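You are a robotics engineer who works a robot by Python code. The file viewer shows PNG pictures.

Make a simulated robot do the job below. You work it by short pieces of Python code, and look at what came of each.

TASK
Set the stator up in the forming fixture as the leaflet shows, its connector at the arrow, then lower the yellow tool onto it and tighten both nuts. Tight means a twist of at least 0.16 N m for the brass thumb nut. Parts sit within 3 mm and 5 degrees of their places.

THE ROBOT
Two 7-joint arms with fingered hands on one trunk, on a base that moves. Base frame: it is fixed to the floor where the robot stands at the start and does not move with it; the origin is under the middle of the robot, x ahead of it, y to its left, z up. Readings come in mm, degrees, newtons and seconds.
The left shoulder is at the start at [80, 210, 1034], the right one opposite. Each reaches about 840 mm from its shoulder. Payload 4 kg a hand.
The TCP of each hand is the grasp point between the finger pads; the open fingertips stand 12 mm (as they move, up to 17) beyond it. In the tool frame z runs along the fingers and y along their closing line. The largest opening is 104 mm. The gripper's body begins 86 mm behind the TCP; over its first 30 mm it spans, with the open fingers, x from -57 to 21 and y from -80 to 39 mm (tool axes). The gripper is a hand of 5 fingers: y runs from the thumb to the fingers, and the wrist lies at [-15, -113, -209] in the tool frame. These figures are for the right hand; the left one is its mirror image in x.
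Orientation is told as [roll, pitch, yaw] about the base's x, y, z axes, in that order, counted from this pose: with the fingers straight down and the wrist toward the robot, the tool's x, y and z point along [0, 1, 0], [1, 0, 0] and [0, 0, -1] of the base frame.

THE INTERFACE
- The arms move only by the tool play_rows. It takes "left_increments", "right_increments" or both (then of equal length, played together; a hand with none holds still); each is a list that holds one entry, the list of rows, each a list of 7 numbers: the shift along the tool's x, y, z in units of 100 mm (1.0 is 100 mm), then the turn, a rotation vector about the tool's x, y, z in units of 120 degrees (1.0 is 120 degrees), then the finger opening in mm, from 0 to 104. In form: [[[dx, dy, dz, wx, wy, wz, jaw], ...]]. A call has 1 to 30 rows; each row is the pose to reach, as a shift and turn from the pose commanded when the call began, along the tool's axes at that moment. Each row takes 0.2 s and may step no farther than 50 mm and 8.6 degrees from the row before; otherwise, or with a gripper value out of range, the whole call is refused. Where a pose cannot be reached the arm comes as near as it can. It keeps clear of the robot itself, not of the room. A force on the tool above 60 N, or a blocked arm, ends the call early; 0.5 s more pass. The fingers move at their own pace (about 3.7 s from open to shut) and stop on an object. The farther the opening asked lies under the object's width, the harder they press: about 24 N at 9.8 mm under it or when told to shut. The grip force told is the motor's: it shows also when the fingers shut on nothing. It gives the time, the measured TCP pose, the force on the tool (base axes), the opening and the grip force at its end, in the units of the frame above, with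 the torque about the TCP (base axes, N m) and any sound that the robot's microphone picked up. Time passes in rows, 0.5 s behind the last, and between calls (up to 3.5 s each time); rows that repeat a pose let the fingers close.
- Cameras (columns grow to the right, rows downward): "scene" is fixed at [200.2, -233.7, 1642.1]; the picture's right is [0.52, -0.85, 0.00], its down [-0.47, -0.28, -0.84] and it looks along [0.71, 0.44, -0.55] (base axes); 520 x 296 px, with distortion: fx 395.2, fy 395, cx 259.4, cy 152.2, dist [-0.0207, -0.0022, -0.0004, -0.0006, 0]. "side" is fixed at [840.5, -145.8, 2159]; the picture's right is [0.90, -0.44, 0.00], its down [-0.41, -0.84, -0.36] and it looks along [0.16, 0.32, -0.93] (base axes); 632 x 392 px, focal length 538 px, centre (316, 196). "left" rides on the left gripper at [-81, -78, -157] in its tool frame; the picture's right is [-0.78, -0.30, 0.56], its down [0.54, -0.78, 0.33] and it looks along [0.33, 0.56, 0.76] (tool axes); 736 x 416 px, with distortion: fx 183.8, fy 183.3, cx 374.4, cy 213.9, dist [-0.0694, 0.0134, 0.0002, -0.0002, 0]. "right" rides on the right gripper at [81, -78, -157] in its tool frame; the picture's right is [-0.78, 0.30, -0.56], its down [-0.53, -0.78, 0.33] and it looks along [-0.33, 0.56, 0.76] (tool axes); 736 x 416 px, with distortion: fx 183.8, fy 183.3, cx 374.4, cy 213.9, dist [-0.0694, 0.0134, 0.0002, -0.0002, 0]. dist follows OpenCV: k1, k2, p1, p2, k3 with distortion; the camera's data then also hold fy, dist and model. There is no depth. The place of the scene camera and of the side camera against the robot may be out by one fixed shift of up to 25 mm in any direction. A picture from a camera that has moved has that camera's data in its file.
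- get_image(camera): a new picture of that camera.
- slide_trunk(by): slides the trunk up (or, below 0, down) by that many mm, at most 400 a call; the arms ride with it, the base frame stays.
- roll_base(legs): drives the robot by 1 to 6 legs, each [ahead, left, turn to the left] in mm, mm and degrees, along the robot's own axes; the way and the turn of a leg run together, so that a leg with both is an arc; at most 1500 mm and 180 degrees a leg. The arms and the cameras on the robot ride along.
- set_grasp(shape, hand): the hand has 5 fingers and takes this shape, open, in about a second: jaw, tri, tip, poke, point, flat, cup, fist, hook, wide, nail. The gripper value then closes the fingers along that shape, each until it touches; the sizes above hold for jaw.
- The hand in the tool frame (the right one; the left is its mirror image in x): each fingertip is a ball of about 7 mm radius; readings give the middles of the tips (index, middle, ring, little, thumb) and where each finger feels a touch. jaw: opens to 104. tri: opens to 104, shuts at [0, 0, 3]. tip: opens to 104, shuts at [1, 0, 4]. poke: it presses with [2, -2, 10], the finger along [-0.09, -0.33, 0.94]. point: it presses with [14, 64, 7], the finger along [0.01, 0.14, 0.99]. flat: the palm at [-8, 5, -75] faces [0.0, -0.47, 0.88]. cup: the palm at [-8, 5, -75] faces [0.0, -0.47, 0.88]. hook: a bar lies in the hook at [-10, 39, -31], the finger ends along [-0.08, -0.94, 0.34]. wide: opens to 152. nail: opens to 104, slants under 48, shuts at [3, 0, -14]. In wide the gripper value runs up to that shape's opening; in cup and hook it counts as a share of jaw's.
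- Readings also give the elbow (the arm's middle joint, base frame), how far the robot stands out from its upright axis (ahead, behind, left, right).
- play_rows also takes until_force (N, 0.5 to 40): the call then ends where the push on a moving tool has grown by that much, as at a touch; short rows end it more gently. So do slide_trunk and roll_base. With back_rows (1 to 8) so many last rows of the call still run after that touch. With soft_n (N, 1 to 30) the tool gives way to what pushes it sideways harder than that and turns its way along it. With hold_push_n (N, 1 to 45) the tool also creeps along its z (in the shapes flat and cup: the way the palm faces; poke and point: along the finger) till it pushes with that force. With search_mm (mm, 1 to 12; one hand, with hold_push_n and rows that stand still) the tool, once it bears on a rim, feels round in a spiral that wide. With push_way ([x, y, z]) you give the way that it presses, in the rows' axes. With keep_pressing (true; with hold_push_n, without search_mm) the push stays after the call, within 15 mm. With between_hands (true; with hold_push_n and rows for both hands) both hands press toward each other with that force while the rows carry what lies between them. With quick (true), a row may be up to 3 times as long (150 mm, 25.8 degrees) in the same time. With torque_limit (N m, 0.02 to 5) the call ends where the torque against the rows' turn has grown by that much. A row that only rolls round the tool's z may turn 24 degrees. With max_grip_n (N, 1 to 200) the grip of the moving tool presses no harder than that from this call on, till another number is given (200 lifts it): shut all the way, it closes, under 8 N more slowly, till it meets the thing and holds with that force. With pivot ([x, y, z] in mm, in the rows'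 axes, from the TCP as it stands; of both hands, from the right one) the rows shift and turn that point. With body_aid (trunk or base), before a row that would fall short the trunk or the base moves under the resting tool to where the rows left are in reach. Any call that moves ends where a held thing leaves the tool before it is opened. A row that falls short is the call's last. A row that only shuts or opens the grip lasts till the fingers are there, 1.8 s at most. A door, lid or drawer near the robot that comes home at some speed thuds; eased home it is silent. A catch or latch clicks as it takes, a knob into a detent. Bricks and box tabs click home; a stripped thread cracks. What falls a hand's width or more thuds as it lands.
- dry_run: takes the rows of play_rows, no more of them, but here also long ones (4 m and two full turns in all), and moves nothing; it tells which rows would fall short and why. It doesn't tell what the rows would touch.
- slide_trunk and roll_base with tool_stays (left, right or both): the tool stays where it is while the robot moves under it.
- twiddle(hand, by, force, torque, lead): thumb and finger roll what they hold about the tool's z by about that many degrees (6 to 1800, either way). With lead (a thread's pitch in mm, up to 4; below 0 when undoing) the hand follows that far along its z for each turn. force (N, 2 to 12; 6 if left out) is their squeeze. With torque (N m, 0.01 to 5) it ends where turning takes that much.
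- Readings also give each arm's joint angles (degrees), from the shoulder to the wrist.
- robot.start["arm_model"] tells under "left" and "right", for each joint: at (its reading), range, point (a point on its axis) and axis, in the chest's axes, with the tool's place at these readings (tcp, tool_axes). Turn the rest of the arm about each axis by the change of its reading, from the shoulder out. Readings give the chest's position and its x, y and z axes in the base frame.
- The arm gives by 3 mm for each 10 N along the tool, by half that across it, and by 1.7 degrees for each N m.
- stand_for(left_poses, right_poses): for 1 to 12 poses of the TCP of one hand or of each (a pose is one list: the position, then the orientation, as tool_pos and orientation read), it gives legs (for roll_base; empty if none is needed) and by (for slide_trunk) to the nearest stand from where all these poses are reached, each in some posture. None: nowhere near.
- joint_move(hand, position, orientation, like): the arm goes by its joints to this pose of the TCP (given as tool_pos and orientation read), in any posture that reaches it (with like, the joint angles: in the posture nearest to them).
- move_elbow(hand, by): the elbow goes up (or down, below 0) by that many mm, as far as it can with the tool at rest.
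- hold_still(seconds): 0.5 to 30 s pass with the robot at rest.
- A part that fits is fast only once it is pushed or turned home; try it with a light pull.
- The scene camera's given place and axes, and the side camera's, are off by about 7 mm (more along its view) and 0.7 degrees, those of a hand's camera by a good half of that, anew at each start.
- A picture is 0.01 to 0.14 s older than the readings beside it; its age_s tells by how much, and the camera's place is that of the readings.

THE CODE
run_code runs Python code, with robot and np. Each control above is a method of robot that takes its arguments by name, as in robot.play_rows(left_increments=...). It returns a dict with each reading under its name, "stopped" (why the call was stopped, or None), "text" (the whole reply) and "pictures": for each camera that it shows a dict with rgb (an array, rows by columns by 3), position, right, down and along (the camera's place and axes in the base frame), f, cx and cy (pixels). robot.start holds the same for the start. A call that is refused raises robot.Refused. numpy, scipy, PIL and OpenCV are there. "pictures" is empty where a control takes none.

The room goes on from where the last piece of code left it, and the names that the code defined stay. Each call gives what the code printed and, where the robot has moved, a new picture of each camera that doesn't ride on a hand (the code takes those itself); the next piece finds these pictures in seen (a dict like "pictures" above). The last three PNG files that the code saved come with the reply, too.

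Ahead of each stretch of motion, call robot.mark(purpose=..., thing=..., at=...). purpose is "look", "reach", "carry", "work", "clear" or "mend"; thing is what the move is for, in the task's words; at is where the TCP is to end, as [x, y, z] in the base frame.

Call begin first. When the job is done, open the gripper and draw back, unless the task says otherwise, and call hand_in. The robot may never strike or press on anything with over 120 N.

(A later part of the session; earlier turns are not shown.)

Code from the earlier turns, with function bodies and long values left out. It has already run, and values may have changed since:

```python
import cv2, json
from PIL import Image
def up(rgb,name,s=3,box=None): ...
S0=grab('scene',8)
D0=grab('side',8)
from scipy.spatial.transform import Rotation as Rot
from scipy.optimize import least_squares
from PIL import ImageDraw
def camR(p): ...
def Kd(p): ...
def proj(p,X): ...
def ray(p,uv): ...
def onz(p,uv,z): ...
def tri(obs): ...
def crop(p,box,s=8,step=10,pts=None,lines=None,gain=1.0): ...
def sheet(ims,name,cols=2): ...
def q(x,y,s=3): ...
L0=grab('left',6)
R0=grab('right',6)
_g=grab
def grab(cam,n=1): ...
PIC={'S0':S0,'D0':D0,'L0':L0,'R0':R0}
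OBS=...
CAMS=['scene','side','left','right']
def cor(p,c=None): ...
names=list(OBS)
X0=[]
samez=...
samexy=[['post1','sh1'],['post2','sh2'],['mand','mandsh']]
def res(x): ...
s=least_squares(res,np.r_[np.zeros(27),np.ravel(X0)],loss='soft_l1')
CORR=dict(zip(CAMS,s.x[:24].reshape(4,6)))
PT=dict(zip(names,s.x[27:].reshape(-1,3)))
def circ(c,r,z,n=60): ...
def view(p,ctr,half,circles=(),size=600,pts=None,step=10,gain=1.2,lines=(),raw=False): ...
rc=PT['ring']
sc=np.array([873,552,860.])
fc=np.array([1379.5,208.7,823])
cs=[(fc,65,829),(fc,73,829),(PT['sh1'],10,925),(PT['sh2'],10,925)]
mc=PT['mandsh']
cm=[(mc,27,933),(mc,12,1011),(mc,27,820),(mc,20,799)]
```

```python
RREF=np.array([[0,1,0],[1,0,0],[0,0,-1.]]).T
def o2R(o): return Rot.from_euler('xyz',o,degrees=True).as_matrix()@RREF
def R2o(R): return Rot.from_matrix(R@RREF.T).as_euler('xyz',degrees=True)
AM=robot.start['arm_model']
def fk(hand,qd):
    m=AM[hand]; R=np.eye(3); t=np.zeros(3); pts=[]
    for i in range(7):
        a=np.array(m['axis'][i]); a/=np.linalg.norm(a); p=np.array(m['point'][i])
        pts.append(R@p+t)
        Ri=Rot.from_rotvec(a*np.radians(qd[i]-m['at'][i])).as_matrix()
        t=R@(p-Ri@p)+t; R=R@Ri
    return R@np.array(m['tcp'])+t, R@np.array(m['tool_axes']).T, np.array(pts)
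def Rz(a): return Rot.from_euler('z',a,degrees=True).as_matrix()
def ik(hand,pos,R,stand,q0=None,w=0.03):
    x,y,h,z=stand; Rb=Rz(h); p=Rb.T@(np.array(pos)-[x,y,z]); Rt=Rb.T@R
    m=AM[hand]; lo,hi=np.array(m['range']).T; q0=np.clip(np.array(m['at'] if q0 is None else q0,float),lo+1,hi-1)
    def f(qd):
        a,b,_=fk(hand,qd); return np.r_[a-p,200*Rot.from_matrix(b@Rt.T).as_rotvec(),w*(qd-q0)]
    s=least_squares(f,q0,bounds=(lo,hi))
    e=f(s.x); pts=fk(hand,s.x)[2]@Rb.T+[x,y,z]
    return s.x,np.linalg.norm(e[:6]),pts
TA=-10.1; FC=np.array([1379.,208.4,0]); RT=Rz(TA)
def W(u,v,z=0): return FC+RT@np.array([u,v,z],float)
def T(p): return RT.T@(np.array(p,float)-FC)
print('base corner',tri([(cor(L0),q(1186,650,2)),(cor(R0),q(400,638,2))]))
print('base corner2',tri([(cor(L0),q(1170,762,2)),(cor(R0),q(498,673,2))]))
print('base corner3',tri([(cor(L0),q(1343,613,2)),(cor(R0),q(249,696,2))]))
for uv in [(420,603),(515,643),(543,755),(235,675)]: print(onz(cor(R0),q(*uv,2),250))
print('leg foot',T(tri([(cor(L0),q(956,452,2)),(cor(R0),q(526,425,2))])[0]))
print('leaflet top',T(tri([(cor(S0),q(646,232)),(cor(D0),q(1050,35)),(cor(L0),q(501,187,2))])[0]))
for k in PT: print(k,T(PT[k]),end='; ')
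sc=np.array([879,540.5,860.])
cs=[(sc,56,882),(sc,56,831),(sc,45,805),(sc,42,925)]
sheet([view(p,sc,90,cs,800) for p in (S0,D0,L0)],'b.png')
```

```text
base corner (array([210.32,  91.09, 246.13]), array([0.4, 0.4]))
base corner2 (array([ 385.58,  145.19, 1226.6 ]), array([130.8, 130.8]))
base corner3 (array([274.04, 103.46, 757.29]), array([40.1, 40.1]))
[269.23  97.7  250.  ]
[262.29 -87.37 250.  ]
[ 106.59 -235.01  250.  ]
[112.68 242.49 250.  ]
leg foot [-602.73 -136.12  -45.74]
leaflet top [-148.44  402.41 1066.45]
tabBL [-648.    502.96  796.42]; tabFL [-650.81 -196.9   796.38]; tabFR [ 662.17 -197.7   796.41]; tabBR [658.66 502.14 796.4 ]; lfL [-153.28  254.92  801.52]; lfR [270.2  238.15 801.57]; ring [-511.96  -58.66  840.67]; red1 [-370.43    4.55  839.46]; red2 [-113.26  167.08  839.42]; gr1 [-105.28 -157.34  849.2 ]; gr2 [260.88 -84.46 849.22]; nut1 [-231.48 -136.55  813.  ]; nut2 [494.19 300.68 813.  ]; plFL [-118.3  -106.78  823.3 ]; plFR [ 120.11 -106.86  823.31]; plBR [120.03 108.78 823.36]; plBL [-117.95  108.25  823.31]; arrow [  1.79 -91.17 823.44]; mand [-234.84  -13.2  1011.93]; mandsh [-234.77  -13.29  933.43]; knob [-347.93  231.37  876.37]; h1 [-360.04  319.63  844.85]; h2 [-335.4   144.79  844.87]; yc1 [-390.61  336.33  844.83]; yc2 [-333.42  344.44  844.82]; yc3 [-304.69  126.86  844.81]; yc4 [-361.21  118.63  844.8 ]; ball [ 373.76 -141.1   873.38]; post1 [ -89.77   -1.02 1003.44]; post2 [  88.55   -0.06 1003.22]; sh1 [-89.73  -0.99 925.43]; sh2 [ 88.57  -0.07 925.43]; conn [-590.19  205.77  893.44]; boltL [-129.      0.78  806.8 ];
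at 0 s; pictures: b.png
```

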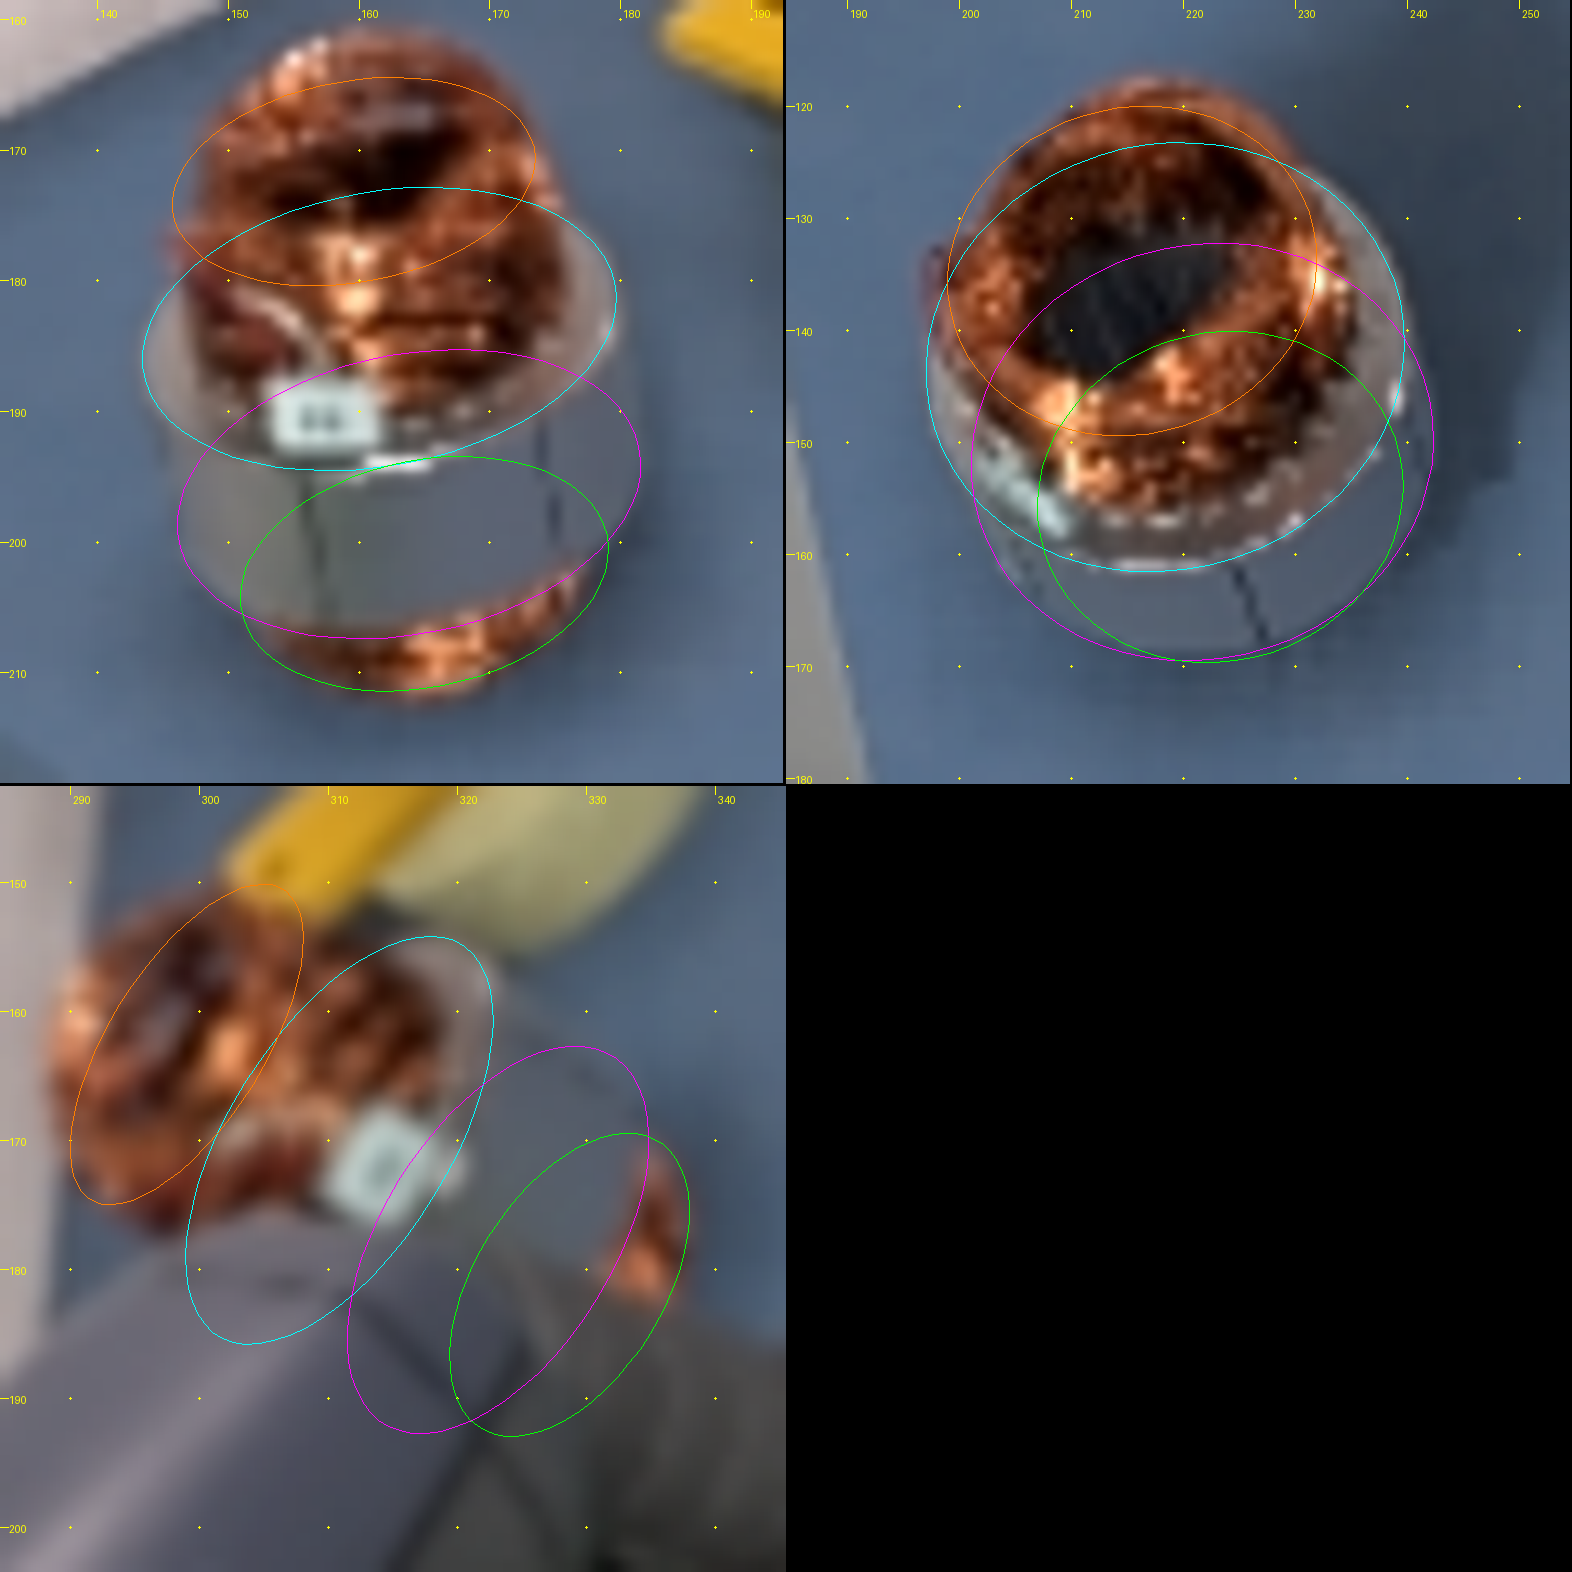

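```python
def stand(u,v,hrel,z): p=W(u,v); return (p[0],p[1],TA+90+hrel,z)
def YW(rel): return [0,0,TA+90+rel]
QL=[30,70,-40,90,50,-80,15]; QR=[-30,70,40,90,-50,-80,-15]
def chk(st,items):
    for nm,h,p,o in items:
        qd,e,pts=ik(h,p,o2R(o),st,QL if h=='left' else QR)
        print(f'{nm:10s}',h,np.round(qd),'err',round(e,1),'elbow',np.round(T(pts[3])))
stA=stand(-960,-300,-55,1300); print(stA)
chk(stA,[('stator','left',[879,540,898],[0,0,-5]),('stator','left',[879,540,898],[0,0,60]),('statorup','left',[800,480,1170],[0,0,0]),('ring','right',[865,240,825],[0,0,45]),('ringup','right',[830,190,1100],[0,0,40])])
stB=stand(-50,-450,0,1300); print(stB)
chk(stB,[('ring','right',W(0,0,849),YW(15)),('stator','left',W(0,0,925),YW(-35)),('stator','left',W(0,0,925),YW(30)),('statorup','left',W(0,0,1130),YW(-35)),('mand','left',W(-235,-13,985),YW(0)),('mandup','left',W(-235,-13,1220),YW(0)),('mandup','left',W(0,0,1220),YW(-30)),('gr1','left',W(-105,-157,835),YW(-30)),('gr2','right',W(261,-84,835),YW(0)),('tool','left',W(-348,231,862),YW(45)),('tool','left',W(0,0,1120),YW(-53)),('nut1','left',W(-231,-136,805),YW(-10)),('post2','right',W(89,0,1060),YW(15))])
stC=stand(250,-410,0,1200)
chk(stC,[('nut2','right',W(494,301,805),YW(0)),('post2','right',W(89,0,1030),YW(30)),('post1','left',W(-89,0,1030),YW(0))])
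print(robot.stand_for(left_poses=[[879,540,898,0,0,-5]],right_poses=[[865,240,825,0,0,45]])['text'])
print(robot.stand_for(right_poses=[list(W(494,301,805))+YW(0)])['text'])
```

```text
(np.float64(381.26692939694476), np.float64(81.40110305597663), 24.900000000000006, 1300)
stator     left [ 30.  49. -51.  53.  51. -55. -27.] err 0.0 elbow [-938.  119. 1094.]
stator     left [ 19.  49. -57.  57.   6. -73.  66.] err 0.0 elbow [-901.  102. 1095.]
statorup   left [ 38.  67. -46.  93.  56. -95.   8.] err 0.0 elbow [-949.  179. 1172.]
ring       right [-49.  15.  41.  80.  -1. -55. -13.] err 0.0 elbow [-782. -366. 1006.]
ringup     right [ -57.   46.   50.  117.  -29. -106.  -29.] err 0.0 elbow [-797. -221. 1084.]
(np.float64(1250.859814259884), np.float64(-225.85809468389712), 79.9, 1300)
ring       right [-49.   3.  26.  94.  -7. -61.   8.] err 0.0 elbow [ 155. -379.  999.]
stator     left [ 19.  34. -73.  94.  18. -69.  25.] err 0.0 elbow [-330. -224. 1049.]
stator     left [ -10.   42.  -64.   79.    1. -105.   96.] err 0.0 elbow [-242. -177. 1073.]
statorup   left [ 10.  65. -58. 103.  43. -96.  35.] err 0.0 elbow [-319. -112. 1163.]
mand       left [ 41.  10. -47. 119.   3. -89.   8.] err 0.0 elbow [-294. -354. 1003.]
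mandup     left [  43.   78.  -47.  117.   60. -115.   51.] err 0.0 elbow [-468. -170. 1227.]
mandup     left [   5.   79.  -50.   98.   52. -105.   42.] err 0.0 elbow [-298.  -82. 1234.]
gr1        left [  3. -30. -21. 113.   0. -50. -18.] err 0.1 elbow [-258. -537. 1049.]
gr2        right [-55.  40. 128. 106.   6. -73. -83.] err 0.1 elbow [ -14. -270. 1078.]
tool       left [ 18.  55. -57.  34.  10. -60.  69.] err 0.0 elbow [-349. -148. 1122.]
tool       left [ 14.  63. -57. 100.  54. -88.  15.] err 0.0 elbow [-337. -121. 1156.]
nut1       left [ 17. -31.  -7. 110.  14. -45. -29.] err 0.0 elbow [-210. -538. 1054.]
post2      right [ -53.   38.   57.  119.  -18. -103.  -33.] err 0.0 elbow [  11. -280. 1057.]
nut2       right [-11.  58.  53.  38. -28. -49. -25.] err 0.0 elbow [ 399.  -92. 1031.]
post2      right [-76.  56.  36.  92. -38. -97.  -6.] err 0.0 elbow [ 224. -287. 1021.]
post1      left [  69.   48.  -41.  120.   49. -108.    9.] err 0.0 elbow [-161. -269.  988.]
legs: [[375.0, 75.0, 0.0]]
by: 0.0
legs: [[1200.0, 0.0, 0.0], [0.0, 0.0, 90.0]]
by: 0.0
at 0 s; pictures: scene, side
```

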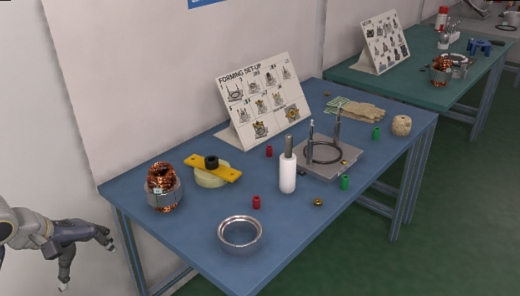

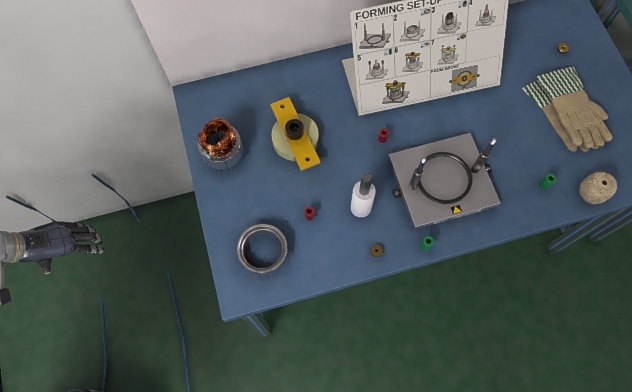

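```python
ST=dict(robot.start)
def upd(r,show=True,hands=('left','right')):
    for k,v in r.items():
        if k not in('pictures',): ST[k]=v
    if show:
        known=set(robot.start.keys())
        print('t',r.get('time_s'),'stopped:',r['stopped'],{k:v for k,v in r.items() if k not in known})
        for h in hands:
            if h+'_tool_pos' in r: print(' ',h,r[h+'_tool_pos'],r[h+'_orientation'],'F',r[h+'_ft_force'],'M',r[h+'_torque'],'open',r[h+'_opening'],'grip',r[h+'_finger_force'],'q',np.round(r[h+'_joint angles']).astype(int).tolist())
    return r
def snap(name,cam,n=4):
    p=grab(cam,n); p['base']=list(ST['robot x, y, heading']); p['epoch']=EPOCH
    for h in('left','right'):
        p[h+'_pose']=(np.array(ST[h+'_tool_pos']),o2R(ST[h+'_orientation'])); p[h+'_tips']=np.array(ST[h+'_fingertips'])
    PIC[name]=p; return p
EPOCH=0
for p in PIC.values(): p['epoch']=0
robot.mark(purpose='reach',thing='support ring and stator',at=[865,240,825])
r=upd(robot.slide_trunk(by=265)); print(r['text'])
snap('L1','left');snap('R1','right');snap('S1','scene');snap('D1','side')
def leg(a,b):
    d=Rz(a[2]).T@np.array([b[0]-a[0],b[1]-a[1],0.]); th=b[2]-a[2]
    v=Rz(-th/2)@d/np.sinc(th/360); return [float(v[0]),float(v[1]),float(th)]
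lg=leg(ST['robot x, y, heading'],stA); print(lg)
r=upd(robot.roll_base(legs=[lg])); print(r['text'])
EPOCH=1
snap('L2','left');snap('R2','right');snap('S2','scene');snap('D2','side')
up(PIC['L2']['rgb'],'a.png',2); up(PIC['R2']['rgb'],'b.png',2)
```

```text
t 3.9 stopped: None {}
  left [480.0, 350.2, 1269.2] [-0.2, 0.2, 0.0] F [0.0, 0.0, 0.1] M [0.0, 0.01, -0.04] open 103.8 grip 0.0 q [54, 78, -30, 96, 59, -115, 15]
  right [423.3, -69.3, 1281.3] [0.0, 0.2, 0.0] F [-0.8, -0.8, 0.3] M [-0.01, 0.0, -0.01] open 103.5 grip 0.1 q [-63, 84, 34, 108, -74, -116, -29]
time_s: 3.9
left_tool_pos: [480.0, 350.2, 1269.2]
left_orientation: [-0.2, 0.2, 0.0]
left_ft_force: [0.0, 0.0, 0.1]
left_torque: [0.0, 0.01, -0.04]
left_opening: 103.8
left_finger_force: 0.0
left_shape: jaw
left_fingertips: [[-5.9, 57.5, 3.1], [10.9, 59.0, 4.2], [27.9, 60.0, -0.4], [42.9, 56.6, -19.7], [0.5, -59.0, 2.4]]
left_joint angles: [53.7, 78.0, -29.8, 96.5, 58.7, -115.3, 15.2]
left_elbow: [242.5, 447.1, 1219.0]
right_tool_pos: [423.3, -69.3, 1281.3]
right_orientation: [0.0, 0.2, 0.0]
right_ft_force: [-0.8, -0.8, 0.3]
right_torque: [-0.01, 0.0, -0.01]
right_opening: 103.5
right_finger_force: 0.1
right_shape: jaw
right_fingertips: [[6.0, 58.4, 2.9], [-11.7, 59.3, 4.0], [-28.0, 59.4, 0.5], [-42.6, 56.9, -19.8], [0.2, -59.2, 2.1]]
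right_joint angles: [-62.8, 83.6, 33.8, 107.7, -74.4, -115.5, -28.6]
right_elbow: [207.8, 57.7, 1248.6]
trunk travel left (down, up): [-674.0, 166.0]
robot x, y, heading: [1.4, -0.8, 0.0]
stands out: [556.0, 270.0, 523.0, 295.0]
chest position: [3.1, 3.1, 1297.9]
chest axes: [[1.0, 0.0, -0.0026], [0.0, 1.0, -0.0017], [0.0026, 0.0017, 1.0]]
[391.7311322541944, -1.639347703344627, 24.900000000000006]
t 6.3 stopped: stopped in leg 1: the robot was blocked (the scanner: something stands in the base's way); the commanded pose is now the measured one {'stops so far': 1, 'stopped in leg 1': "the robot was blocked (the scanner: something stands in the base's way); the commanded pose is now the measured one"}
  left [487.3, 359.0, 1270.3] [-0.1, 0.1, 1.0] F [0.4, -0.4, -1.4] M [-0.01, 0.02, 0.03] open 103.8 grip 0.1 q [54, 78, -30, 96, 59, -115, 15]
  right [439.4, -60.4, 1281.5] [-0.1, 0.1, 1.1] F [0.0, 0.6, 0.1] M [-0.01, -0.02, -0.02] open 103.5 grip 0.2 q [-63, 84, 34, 108, -74, -116, -29]
time_s: 6.3
left_tool_pos: [487.3, 359.0, 1270.3]
left_orientation: [-0.1, 0.1, 1.0]
left_ft_force: [0.4, -0.4, -1.4]
left_torque: [-0.01, 0.02, 0.03]
left_opening: 103.8
left_finger_force: 0.1
left_shape: jaw
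left_fingertips: [[-5.9, 57.5, 3.1], [10.9, 59.0, 4.2], [27.9, 60.0, -0.4], [42.9, 56.6, -19.7], [0.5, -59.0, 2.4]]
left_joint angles: [53.6, 78.0, -29.8, 96.5, 58.7, -115.4, 15.3]
left_elbow: [254.3, 453.1, 1219.4]
right_tool_pos: [439.4, -60.4, 1281.5]
right_orientation: [-0.1, 0.1, 1.1]
right_ft_force: [0.0, 0.6, 0.1]
right_torque: [-0.01, -0.02, -0.02]
right_opening: 103.5
right_finger_force: 0.2
right_shape: jaw
right_fingertips: [[6.0, 58.4, 2.9], [-11.7, 59.3, 4.0], [-28.0, 59.4, 0.5], [-42.6, 56.9, -19.8], [0.2, -59.2, 2.1]]
right_joint angles: [-62.8, 83.7, 33.7, 107.6, -74.5, -115.6, -28.6]
right_elbow: [218.6, 60.2, 1247.3]
trunk travel left (down, up): [-673.0, 167.0]
robot x, y, heading: [15.3, 0.6, 0.8]
stands out: [555.0, 270.0, 523.0, 295.0]
chest position: [19.3, 1.9, 1299.1]
chest axes: [[0.9998, 0.0184, -0.0023], [-0.0184, 0.9998, -0.0016], [0.0023, 0.0017, 1.0]]
stops so far: 1
stopped in leg 1: the robot was blocked (the scanner: something stands in the base's way); the commanded pose is now the measured one
at 6 s; pictures: scene, side, a.png, b.png
```

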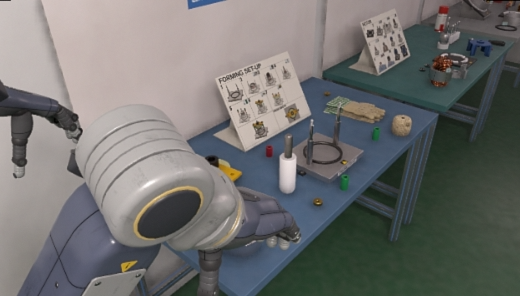

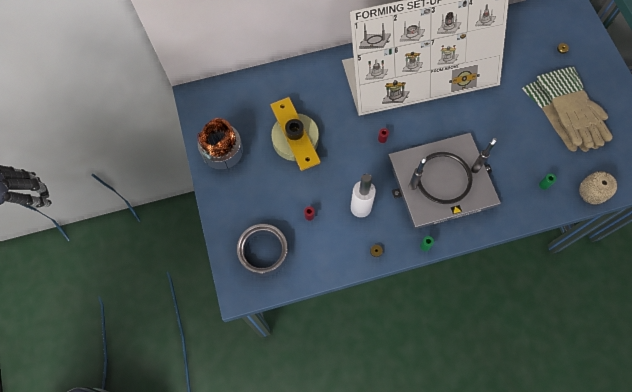

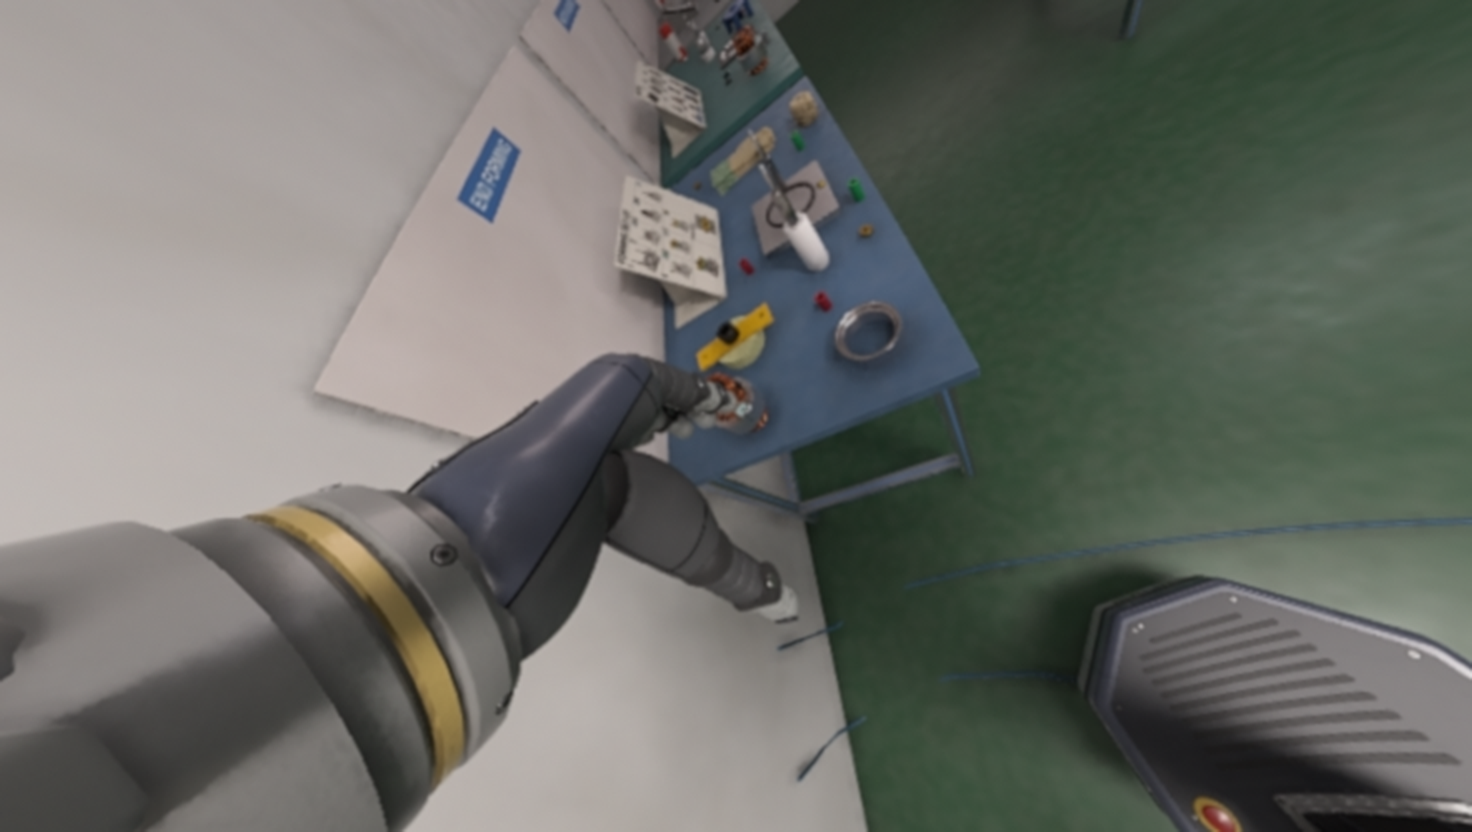

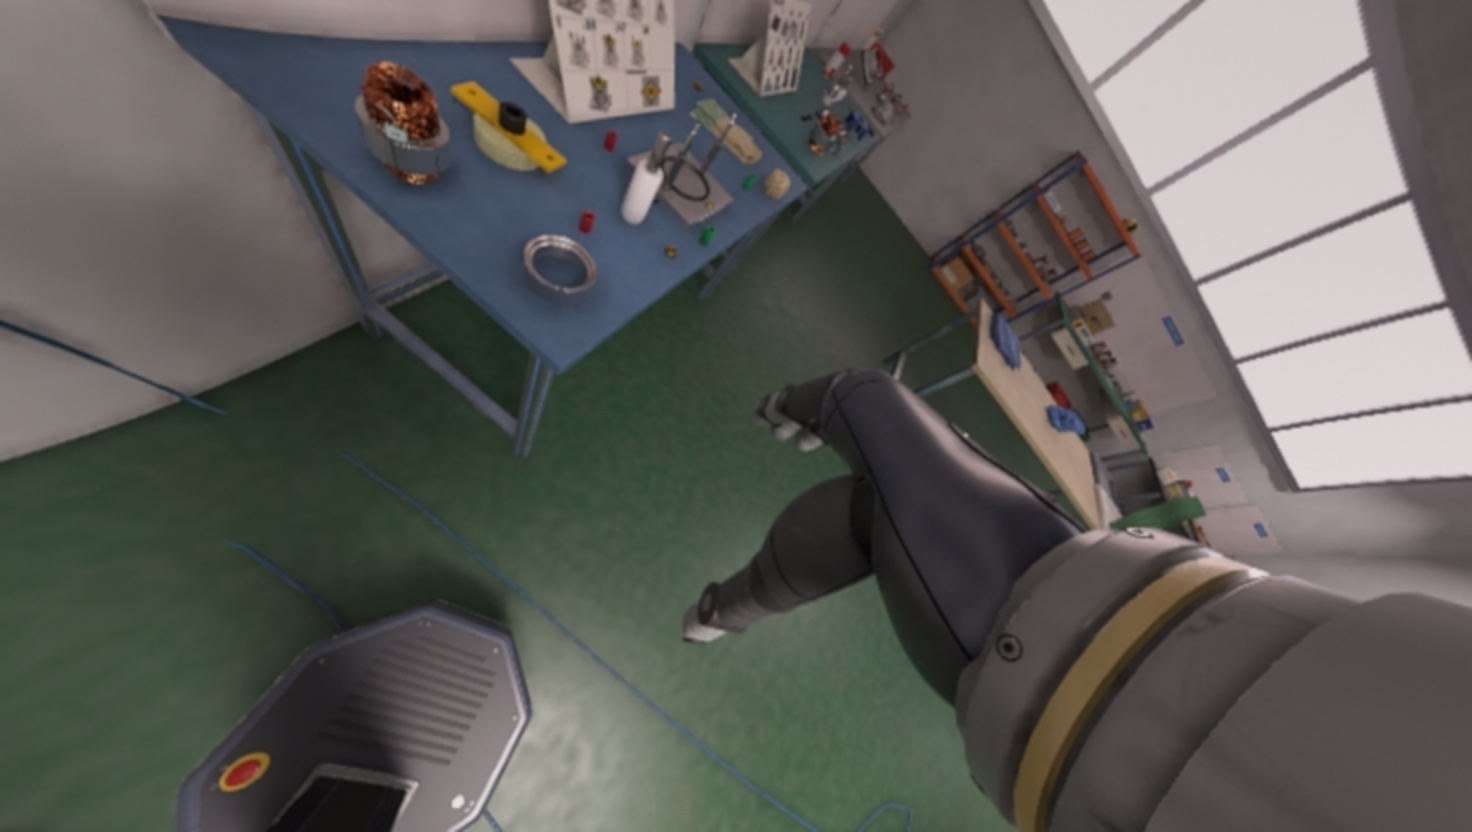

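```python
def ortho(p,x0,x1,y0,y1,z,res,grid=200,gain=1.5,raw=False):
    xs=np.arange(x0,x1,res); ys=np.arange(y1,y0,-res); X,Y=np.meshgrid(xs,ys)
    P=np.c_[X.ravel(),Y.ravel(),np.full(X.size,z)]; pc=p if raw else cor(p)
    uv=proj(pc,P); Xc=(P-pc['position'])@camR(pc).T
    uv[(Xc[:,2]<=0)|(np.hypot(Xc[:,0],Xc[:,1])>2.8*Xc[:,2])]=-10
    im=cv2.remap(p['rgb'],uv[:,0].reshape(X.shape).astype('f4'),uv[:,1].reshape(X.shape).astype('f4'),cv2.INTER_CUBIC)
    im=Image.fromarray(np.clip(im*gain,0,255).astype(np.uint8)); d=ImageDraw.Draw(im)
    for x in np.arange(np.ceil(x0/grid)*grid,x1,grid):
        d.text(((x-x0)/res,2),str(int(x)),fill=(255,255,0))
        for y in np.arange(np.ceil(y0/grid)*grid,y1,grid):
            a,b=(x-x0)/res,(y1-y)/res; d.line([a-2,b,a+2,b],fill=(255,255,0)); d.line([a,b-2,a,b+2],fill=(255,255,0))
    for y in np.arange(np.ceil(y0/grid)*grid,y1,grid): d.text((2,(y1-y)/res),str(int(y)),fill=(255,255,0))
    return im
sheet([ortho(PIC[k],-1200,2400,-2600,1200,0,5,400) for k in('L2','R2','D2','S0')],'a.png')
sheet([ortho(PIC[k],-300,1000,-600,1000,0,2,100) for k in('L2','R2','D2','R0')],'b.png')
crop(PIC['R2'],(440,130,736,330),5,20,gain=1.4).save('c.png')
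```

```text
at 6 s; pictures: a.png, b.png, c.png
```

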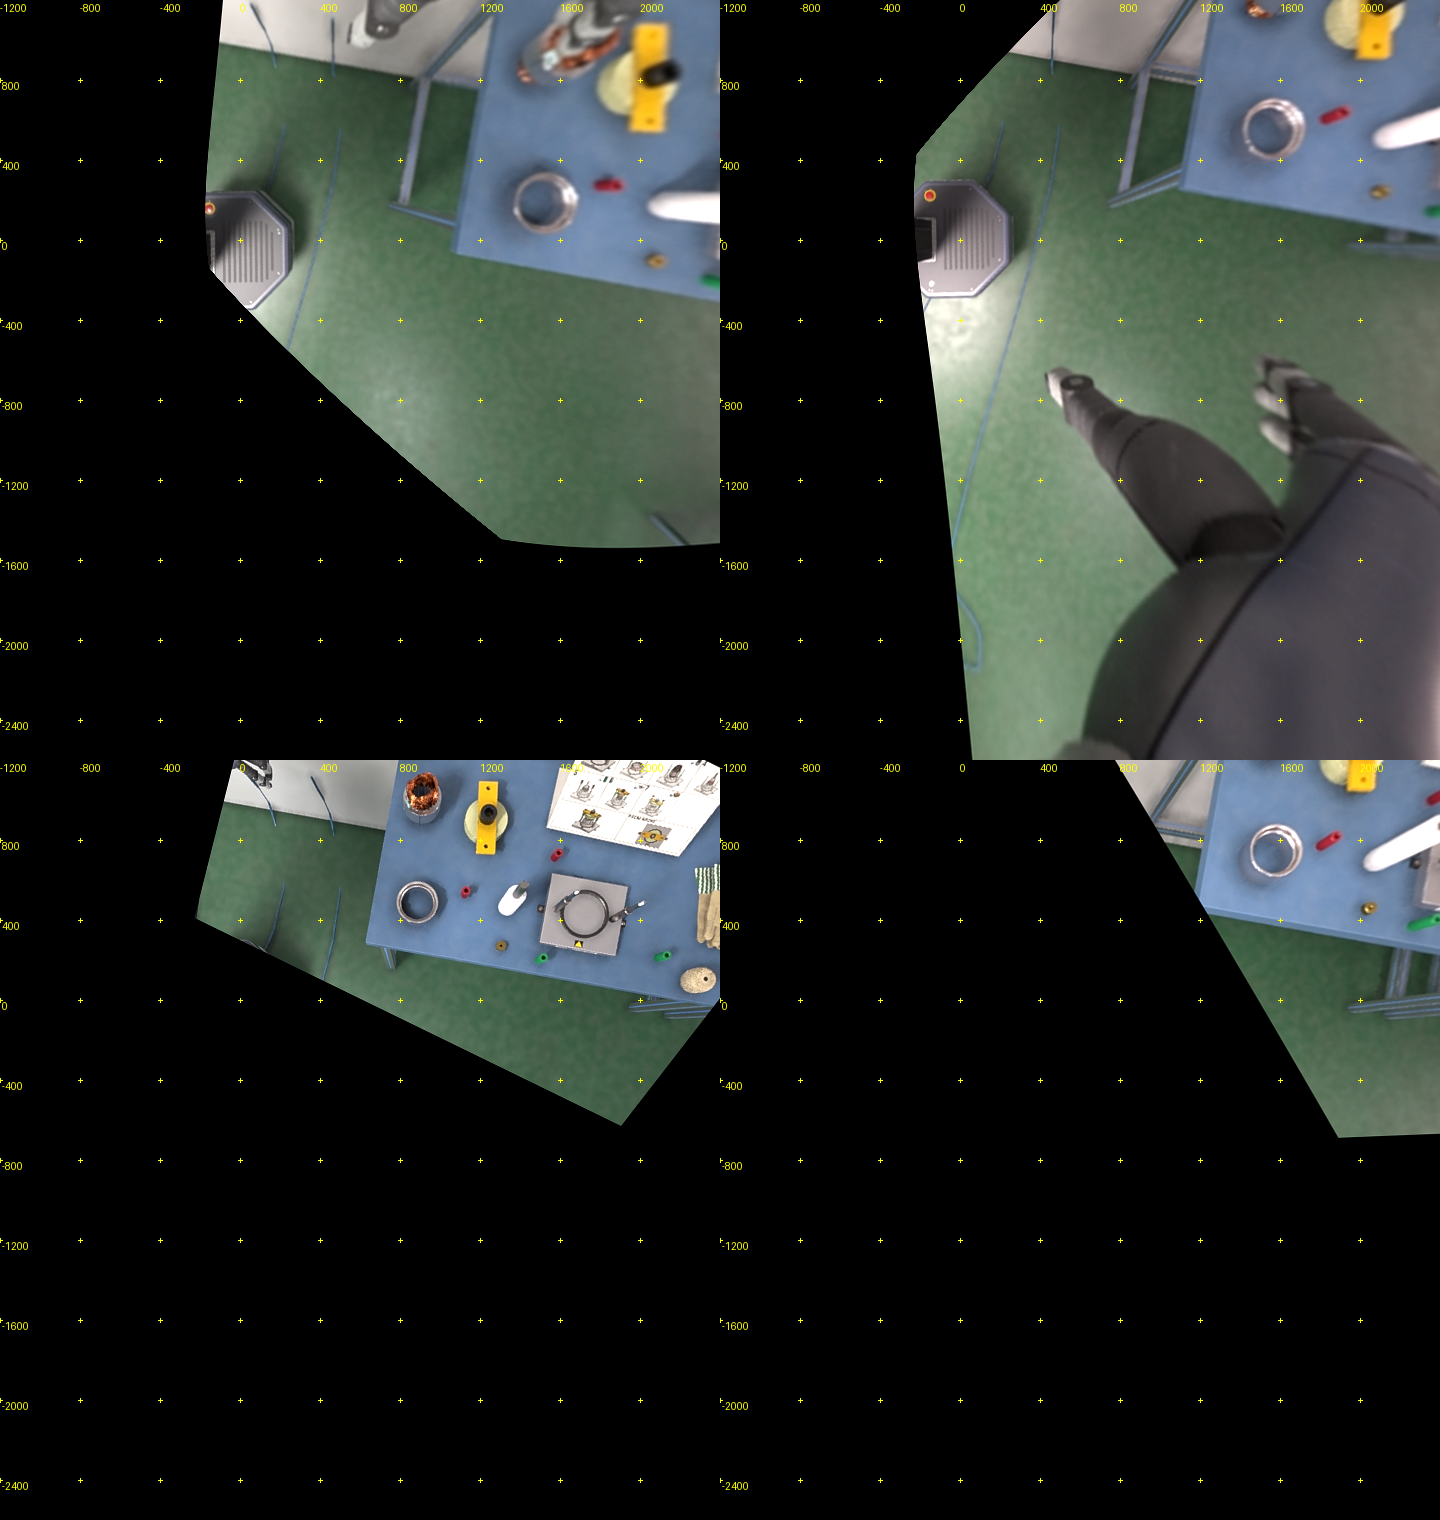

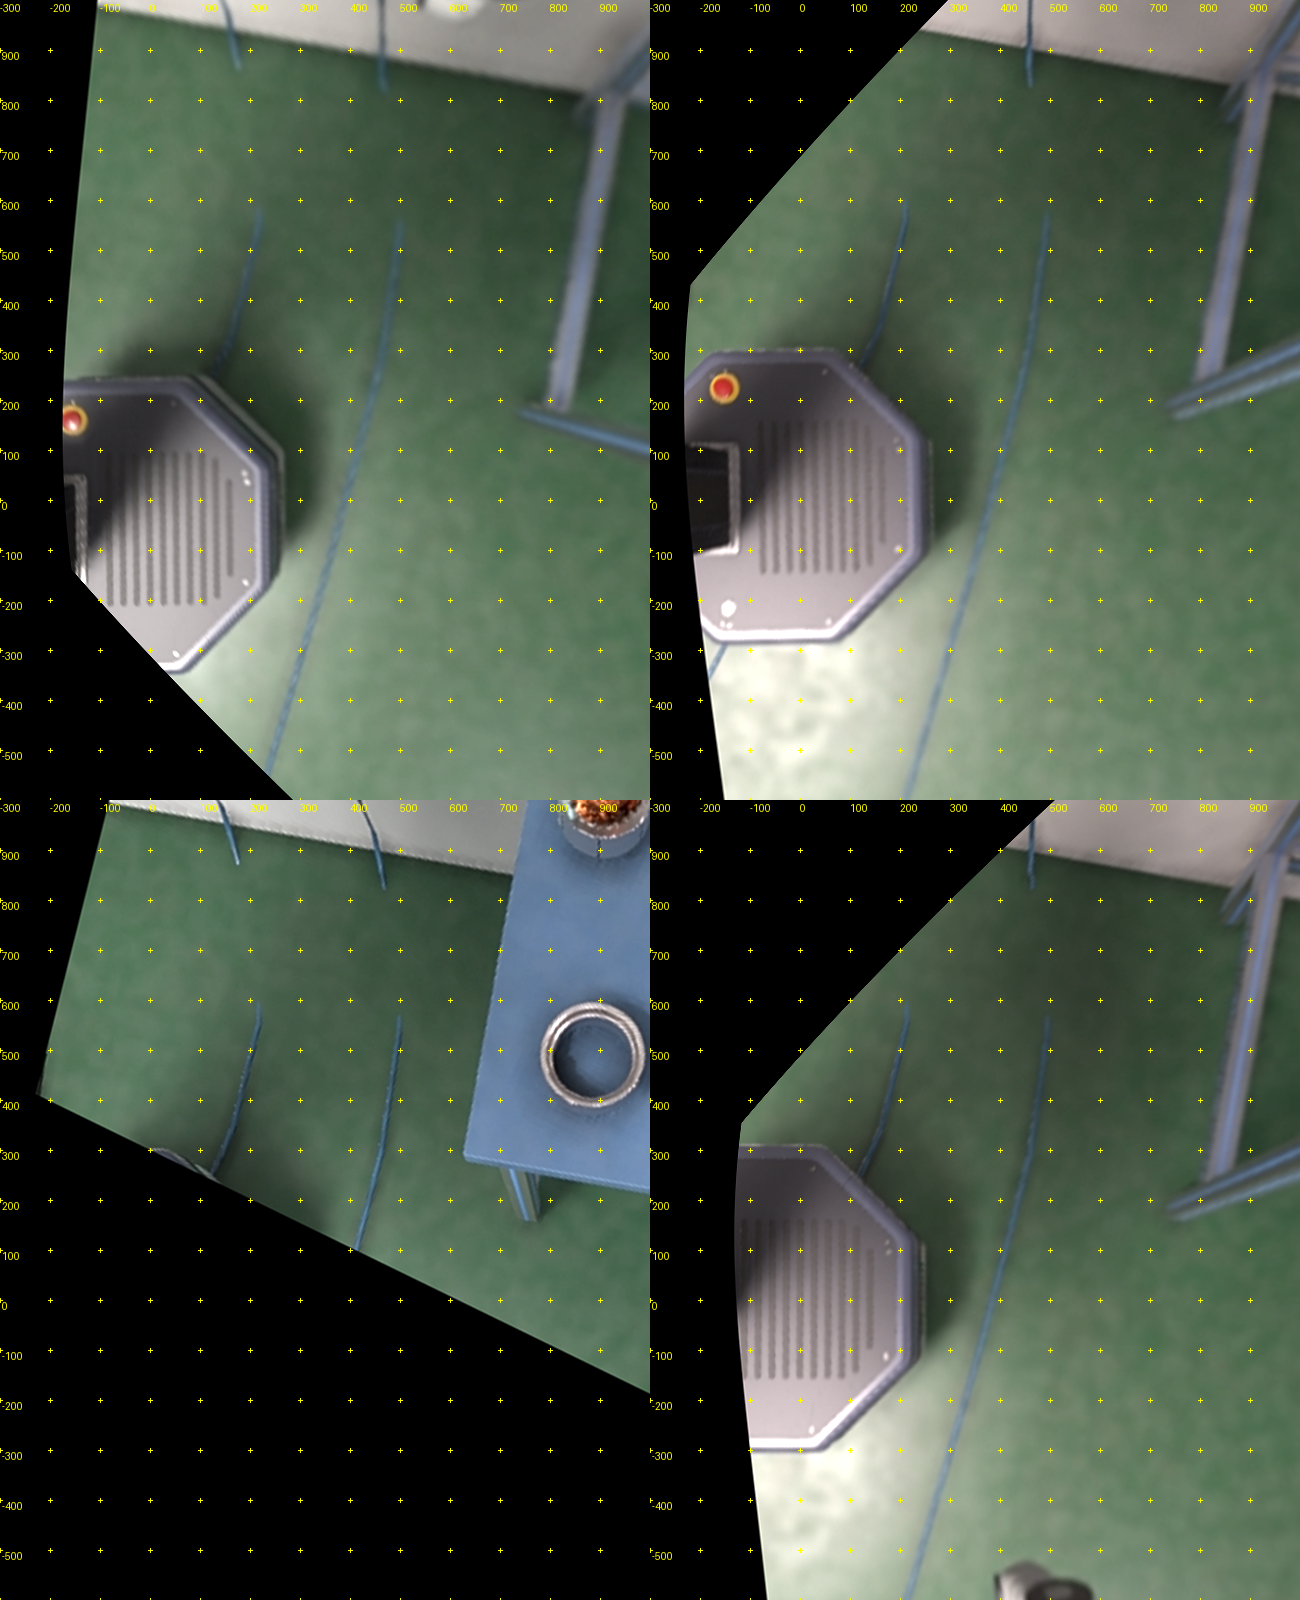

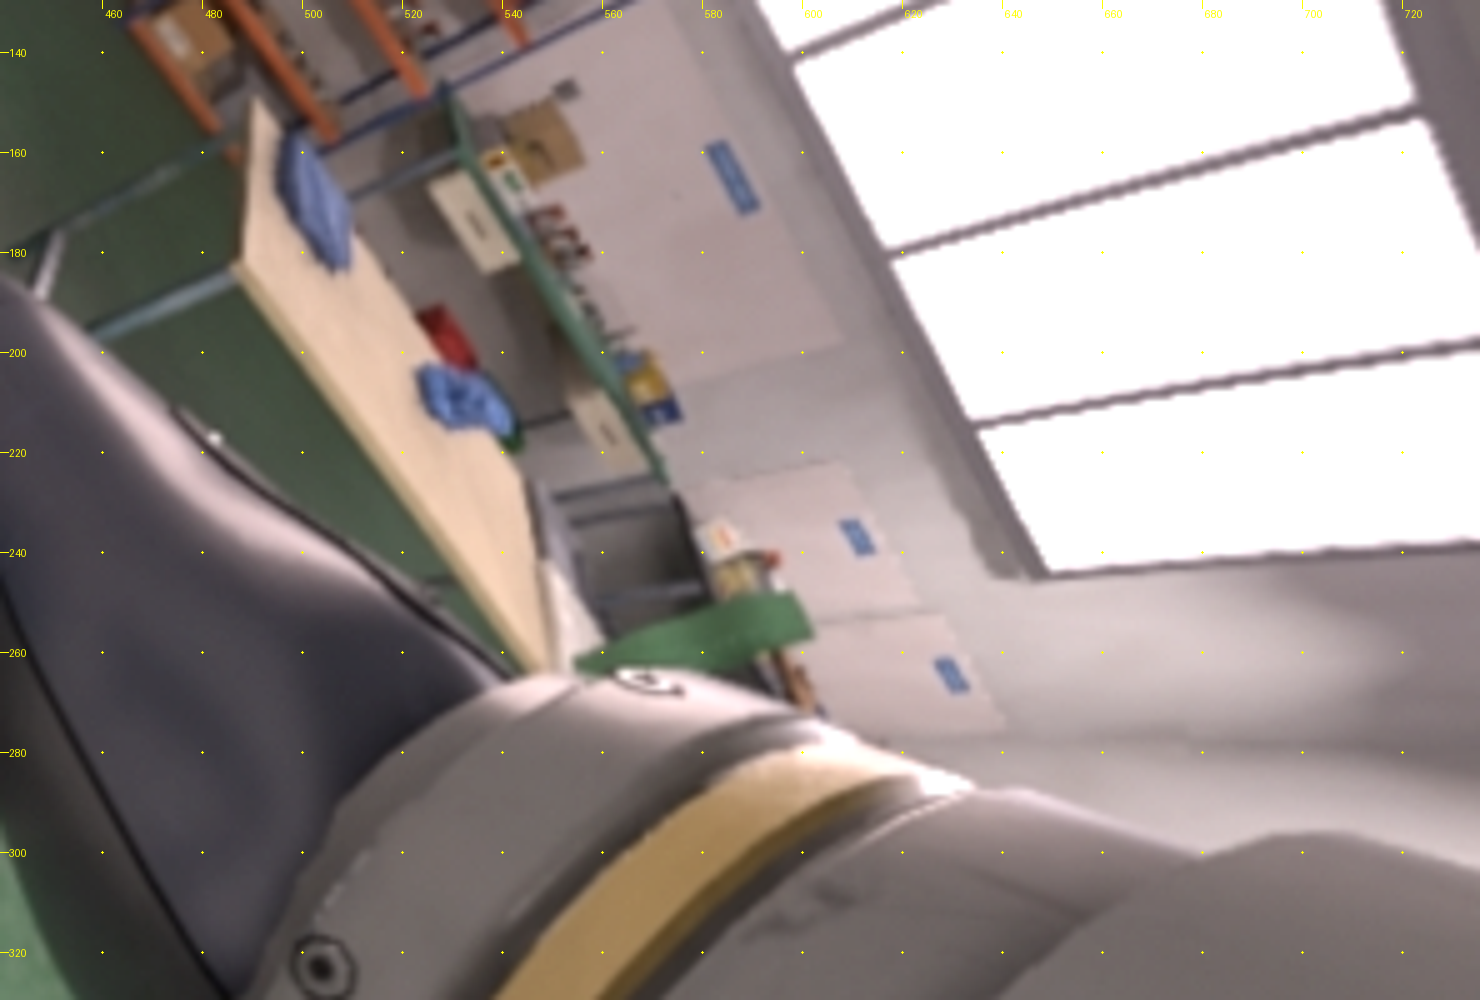

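```python
stA=(335,55,25,1300)
lg=leg(ST['robot x, y, heading'],stA); print(lg)
r=upd(robot.roll_base(legs=[lg])); print(r['robot x, y, heading'],r['chest position'])
EPOCH=2
snap('L3','left');snap('R3','right');snap('S3','scene');snap('D3','side')
up(PIC['L3']['rgb'],'a.png',2); up(PIC['R3']['rgb'],'b.png',2)
```

```text
[326.1952243941075, -18.483135418766725, 24.2]
t 8.1 stopped: stopped in leg 1: the robot was blocked (the scanner: something stands in the base's way); the commanded pose is now the measured one {'stops so far': 2, 'stopped in leg 1': "the robot was blocked (the scanner: something stands in the base's way); the commanded pose is now the measured one"}
  left [487.3, 359.0, 1270.3] [-0.1, 0.1, 1.0] F [-0.2, 0.1, -0.1] M [-0.01, 0.02, -0.02] open 103.8 grip 0.1 q [54, 78, -30, 96, 59, -115, 15]
  right [439.5, -60.9, 1281.0] [-0.1, 0.1, 1.1] F [-0.4, 1.0, -1.2] M [0.01, 0.04, -0.02] open 103.5 grip 0.1 q [-63, 84, 34, 108, -74, -116, -29]
[15.3, 0.6, 0.8] [19.3, 1.9, 1299.1]
at 8 s; pictures: scene, side, a.png, b.png
```

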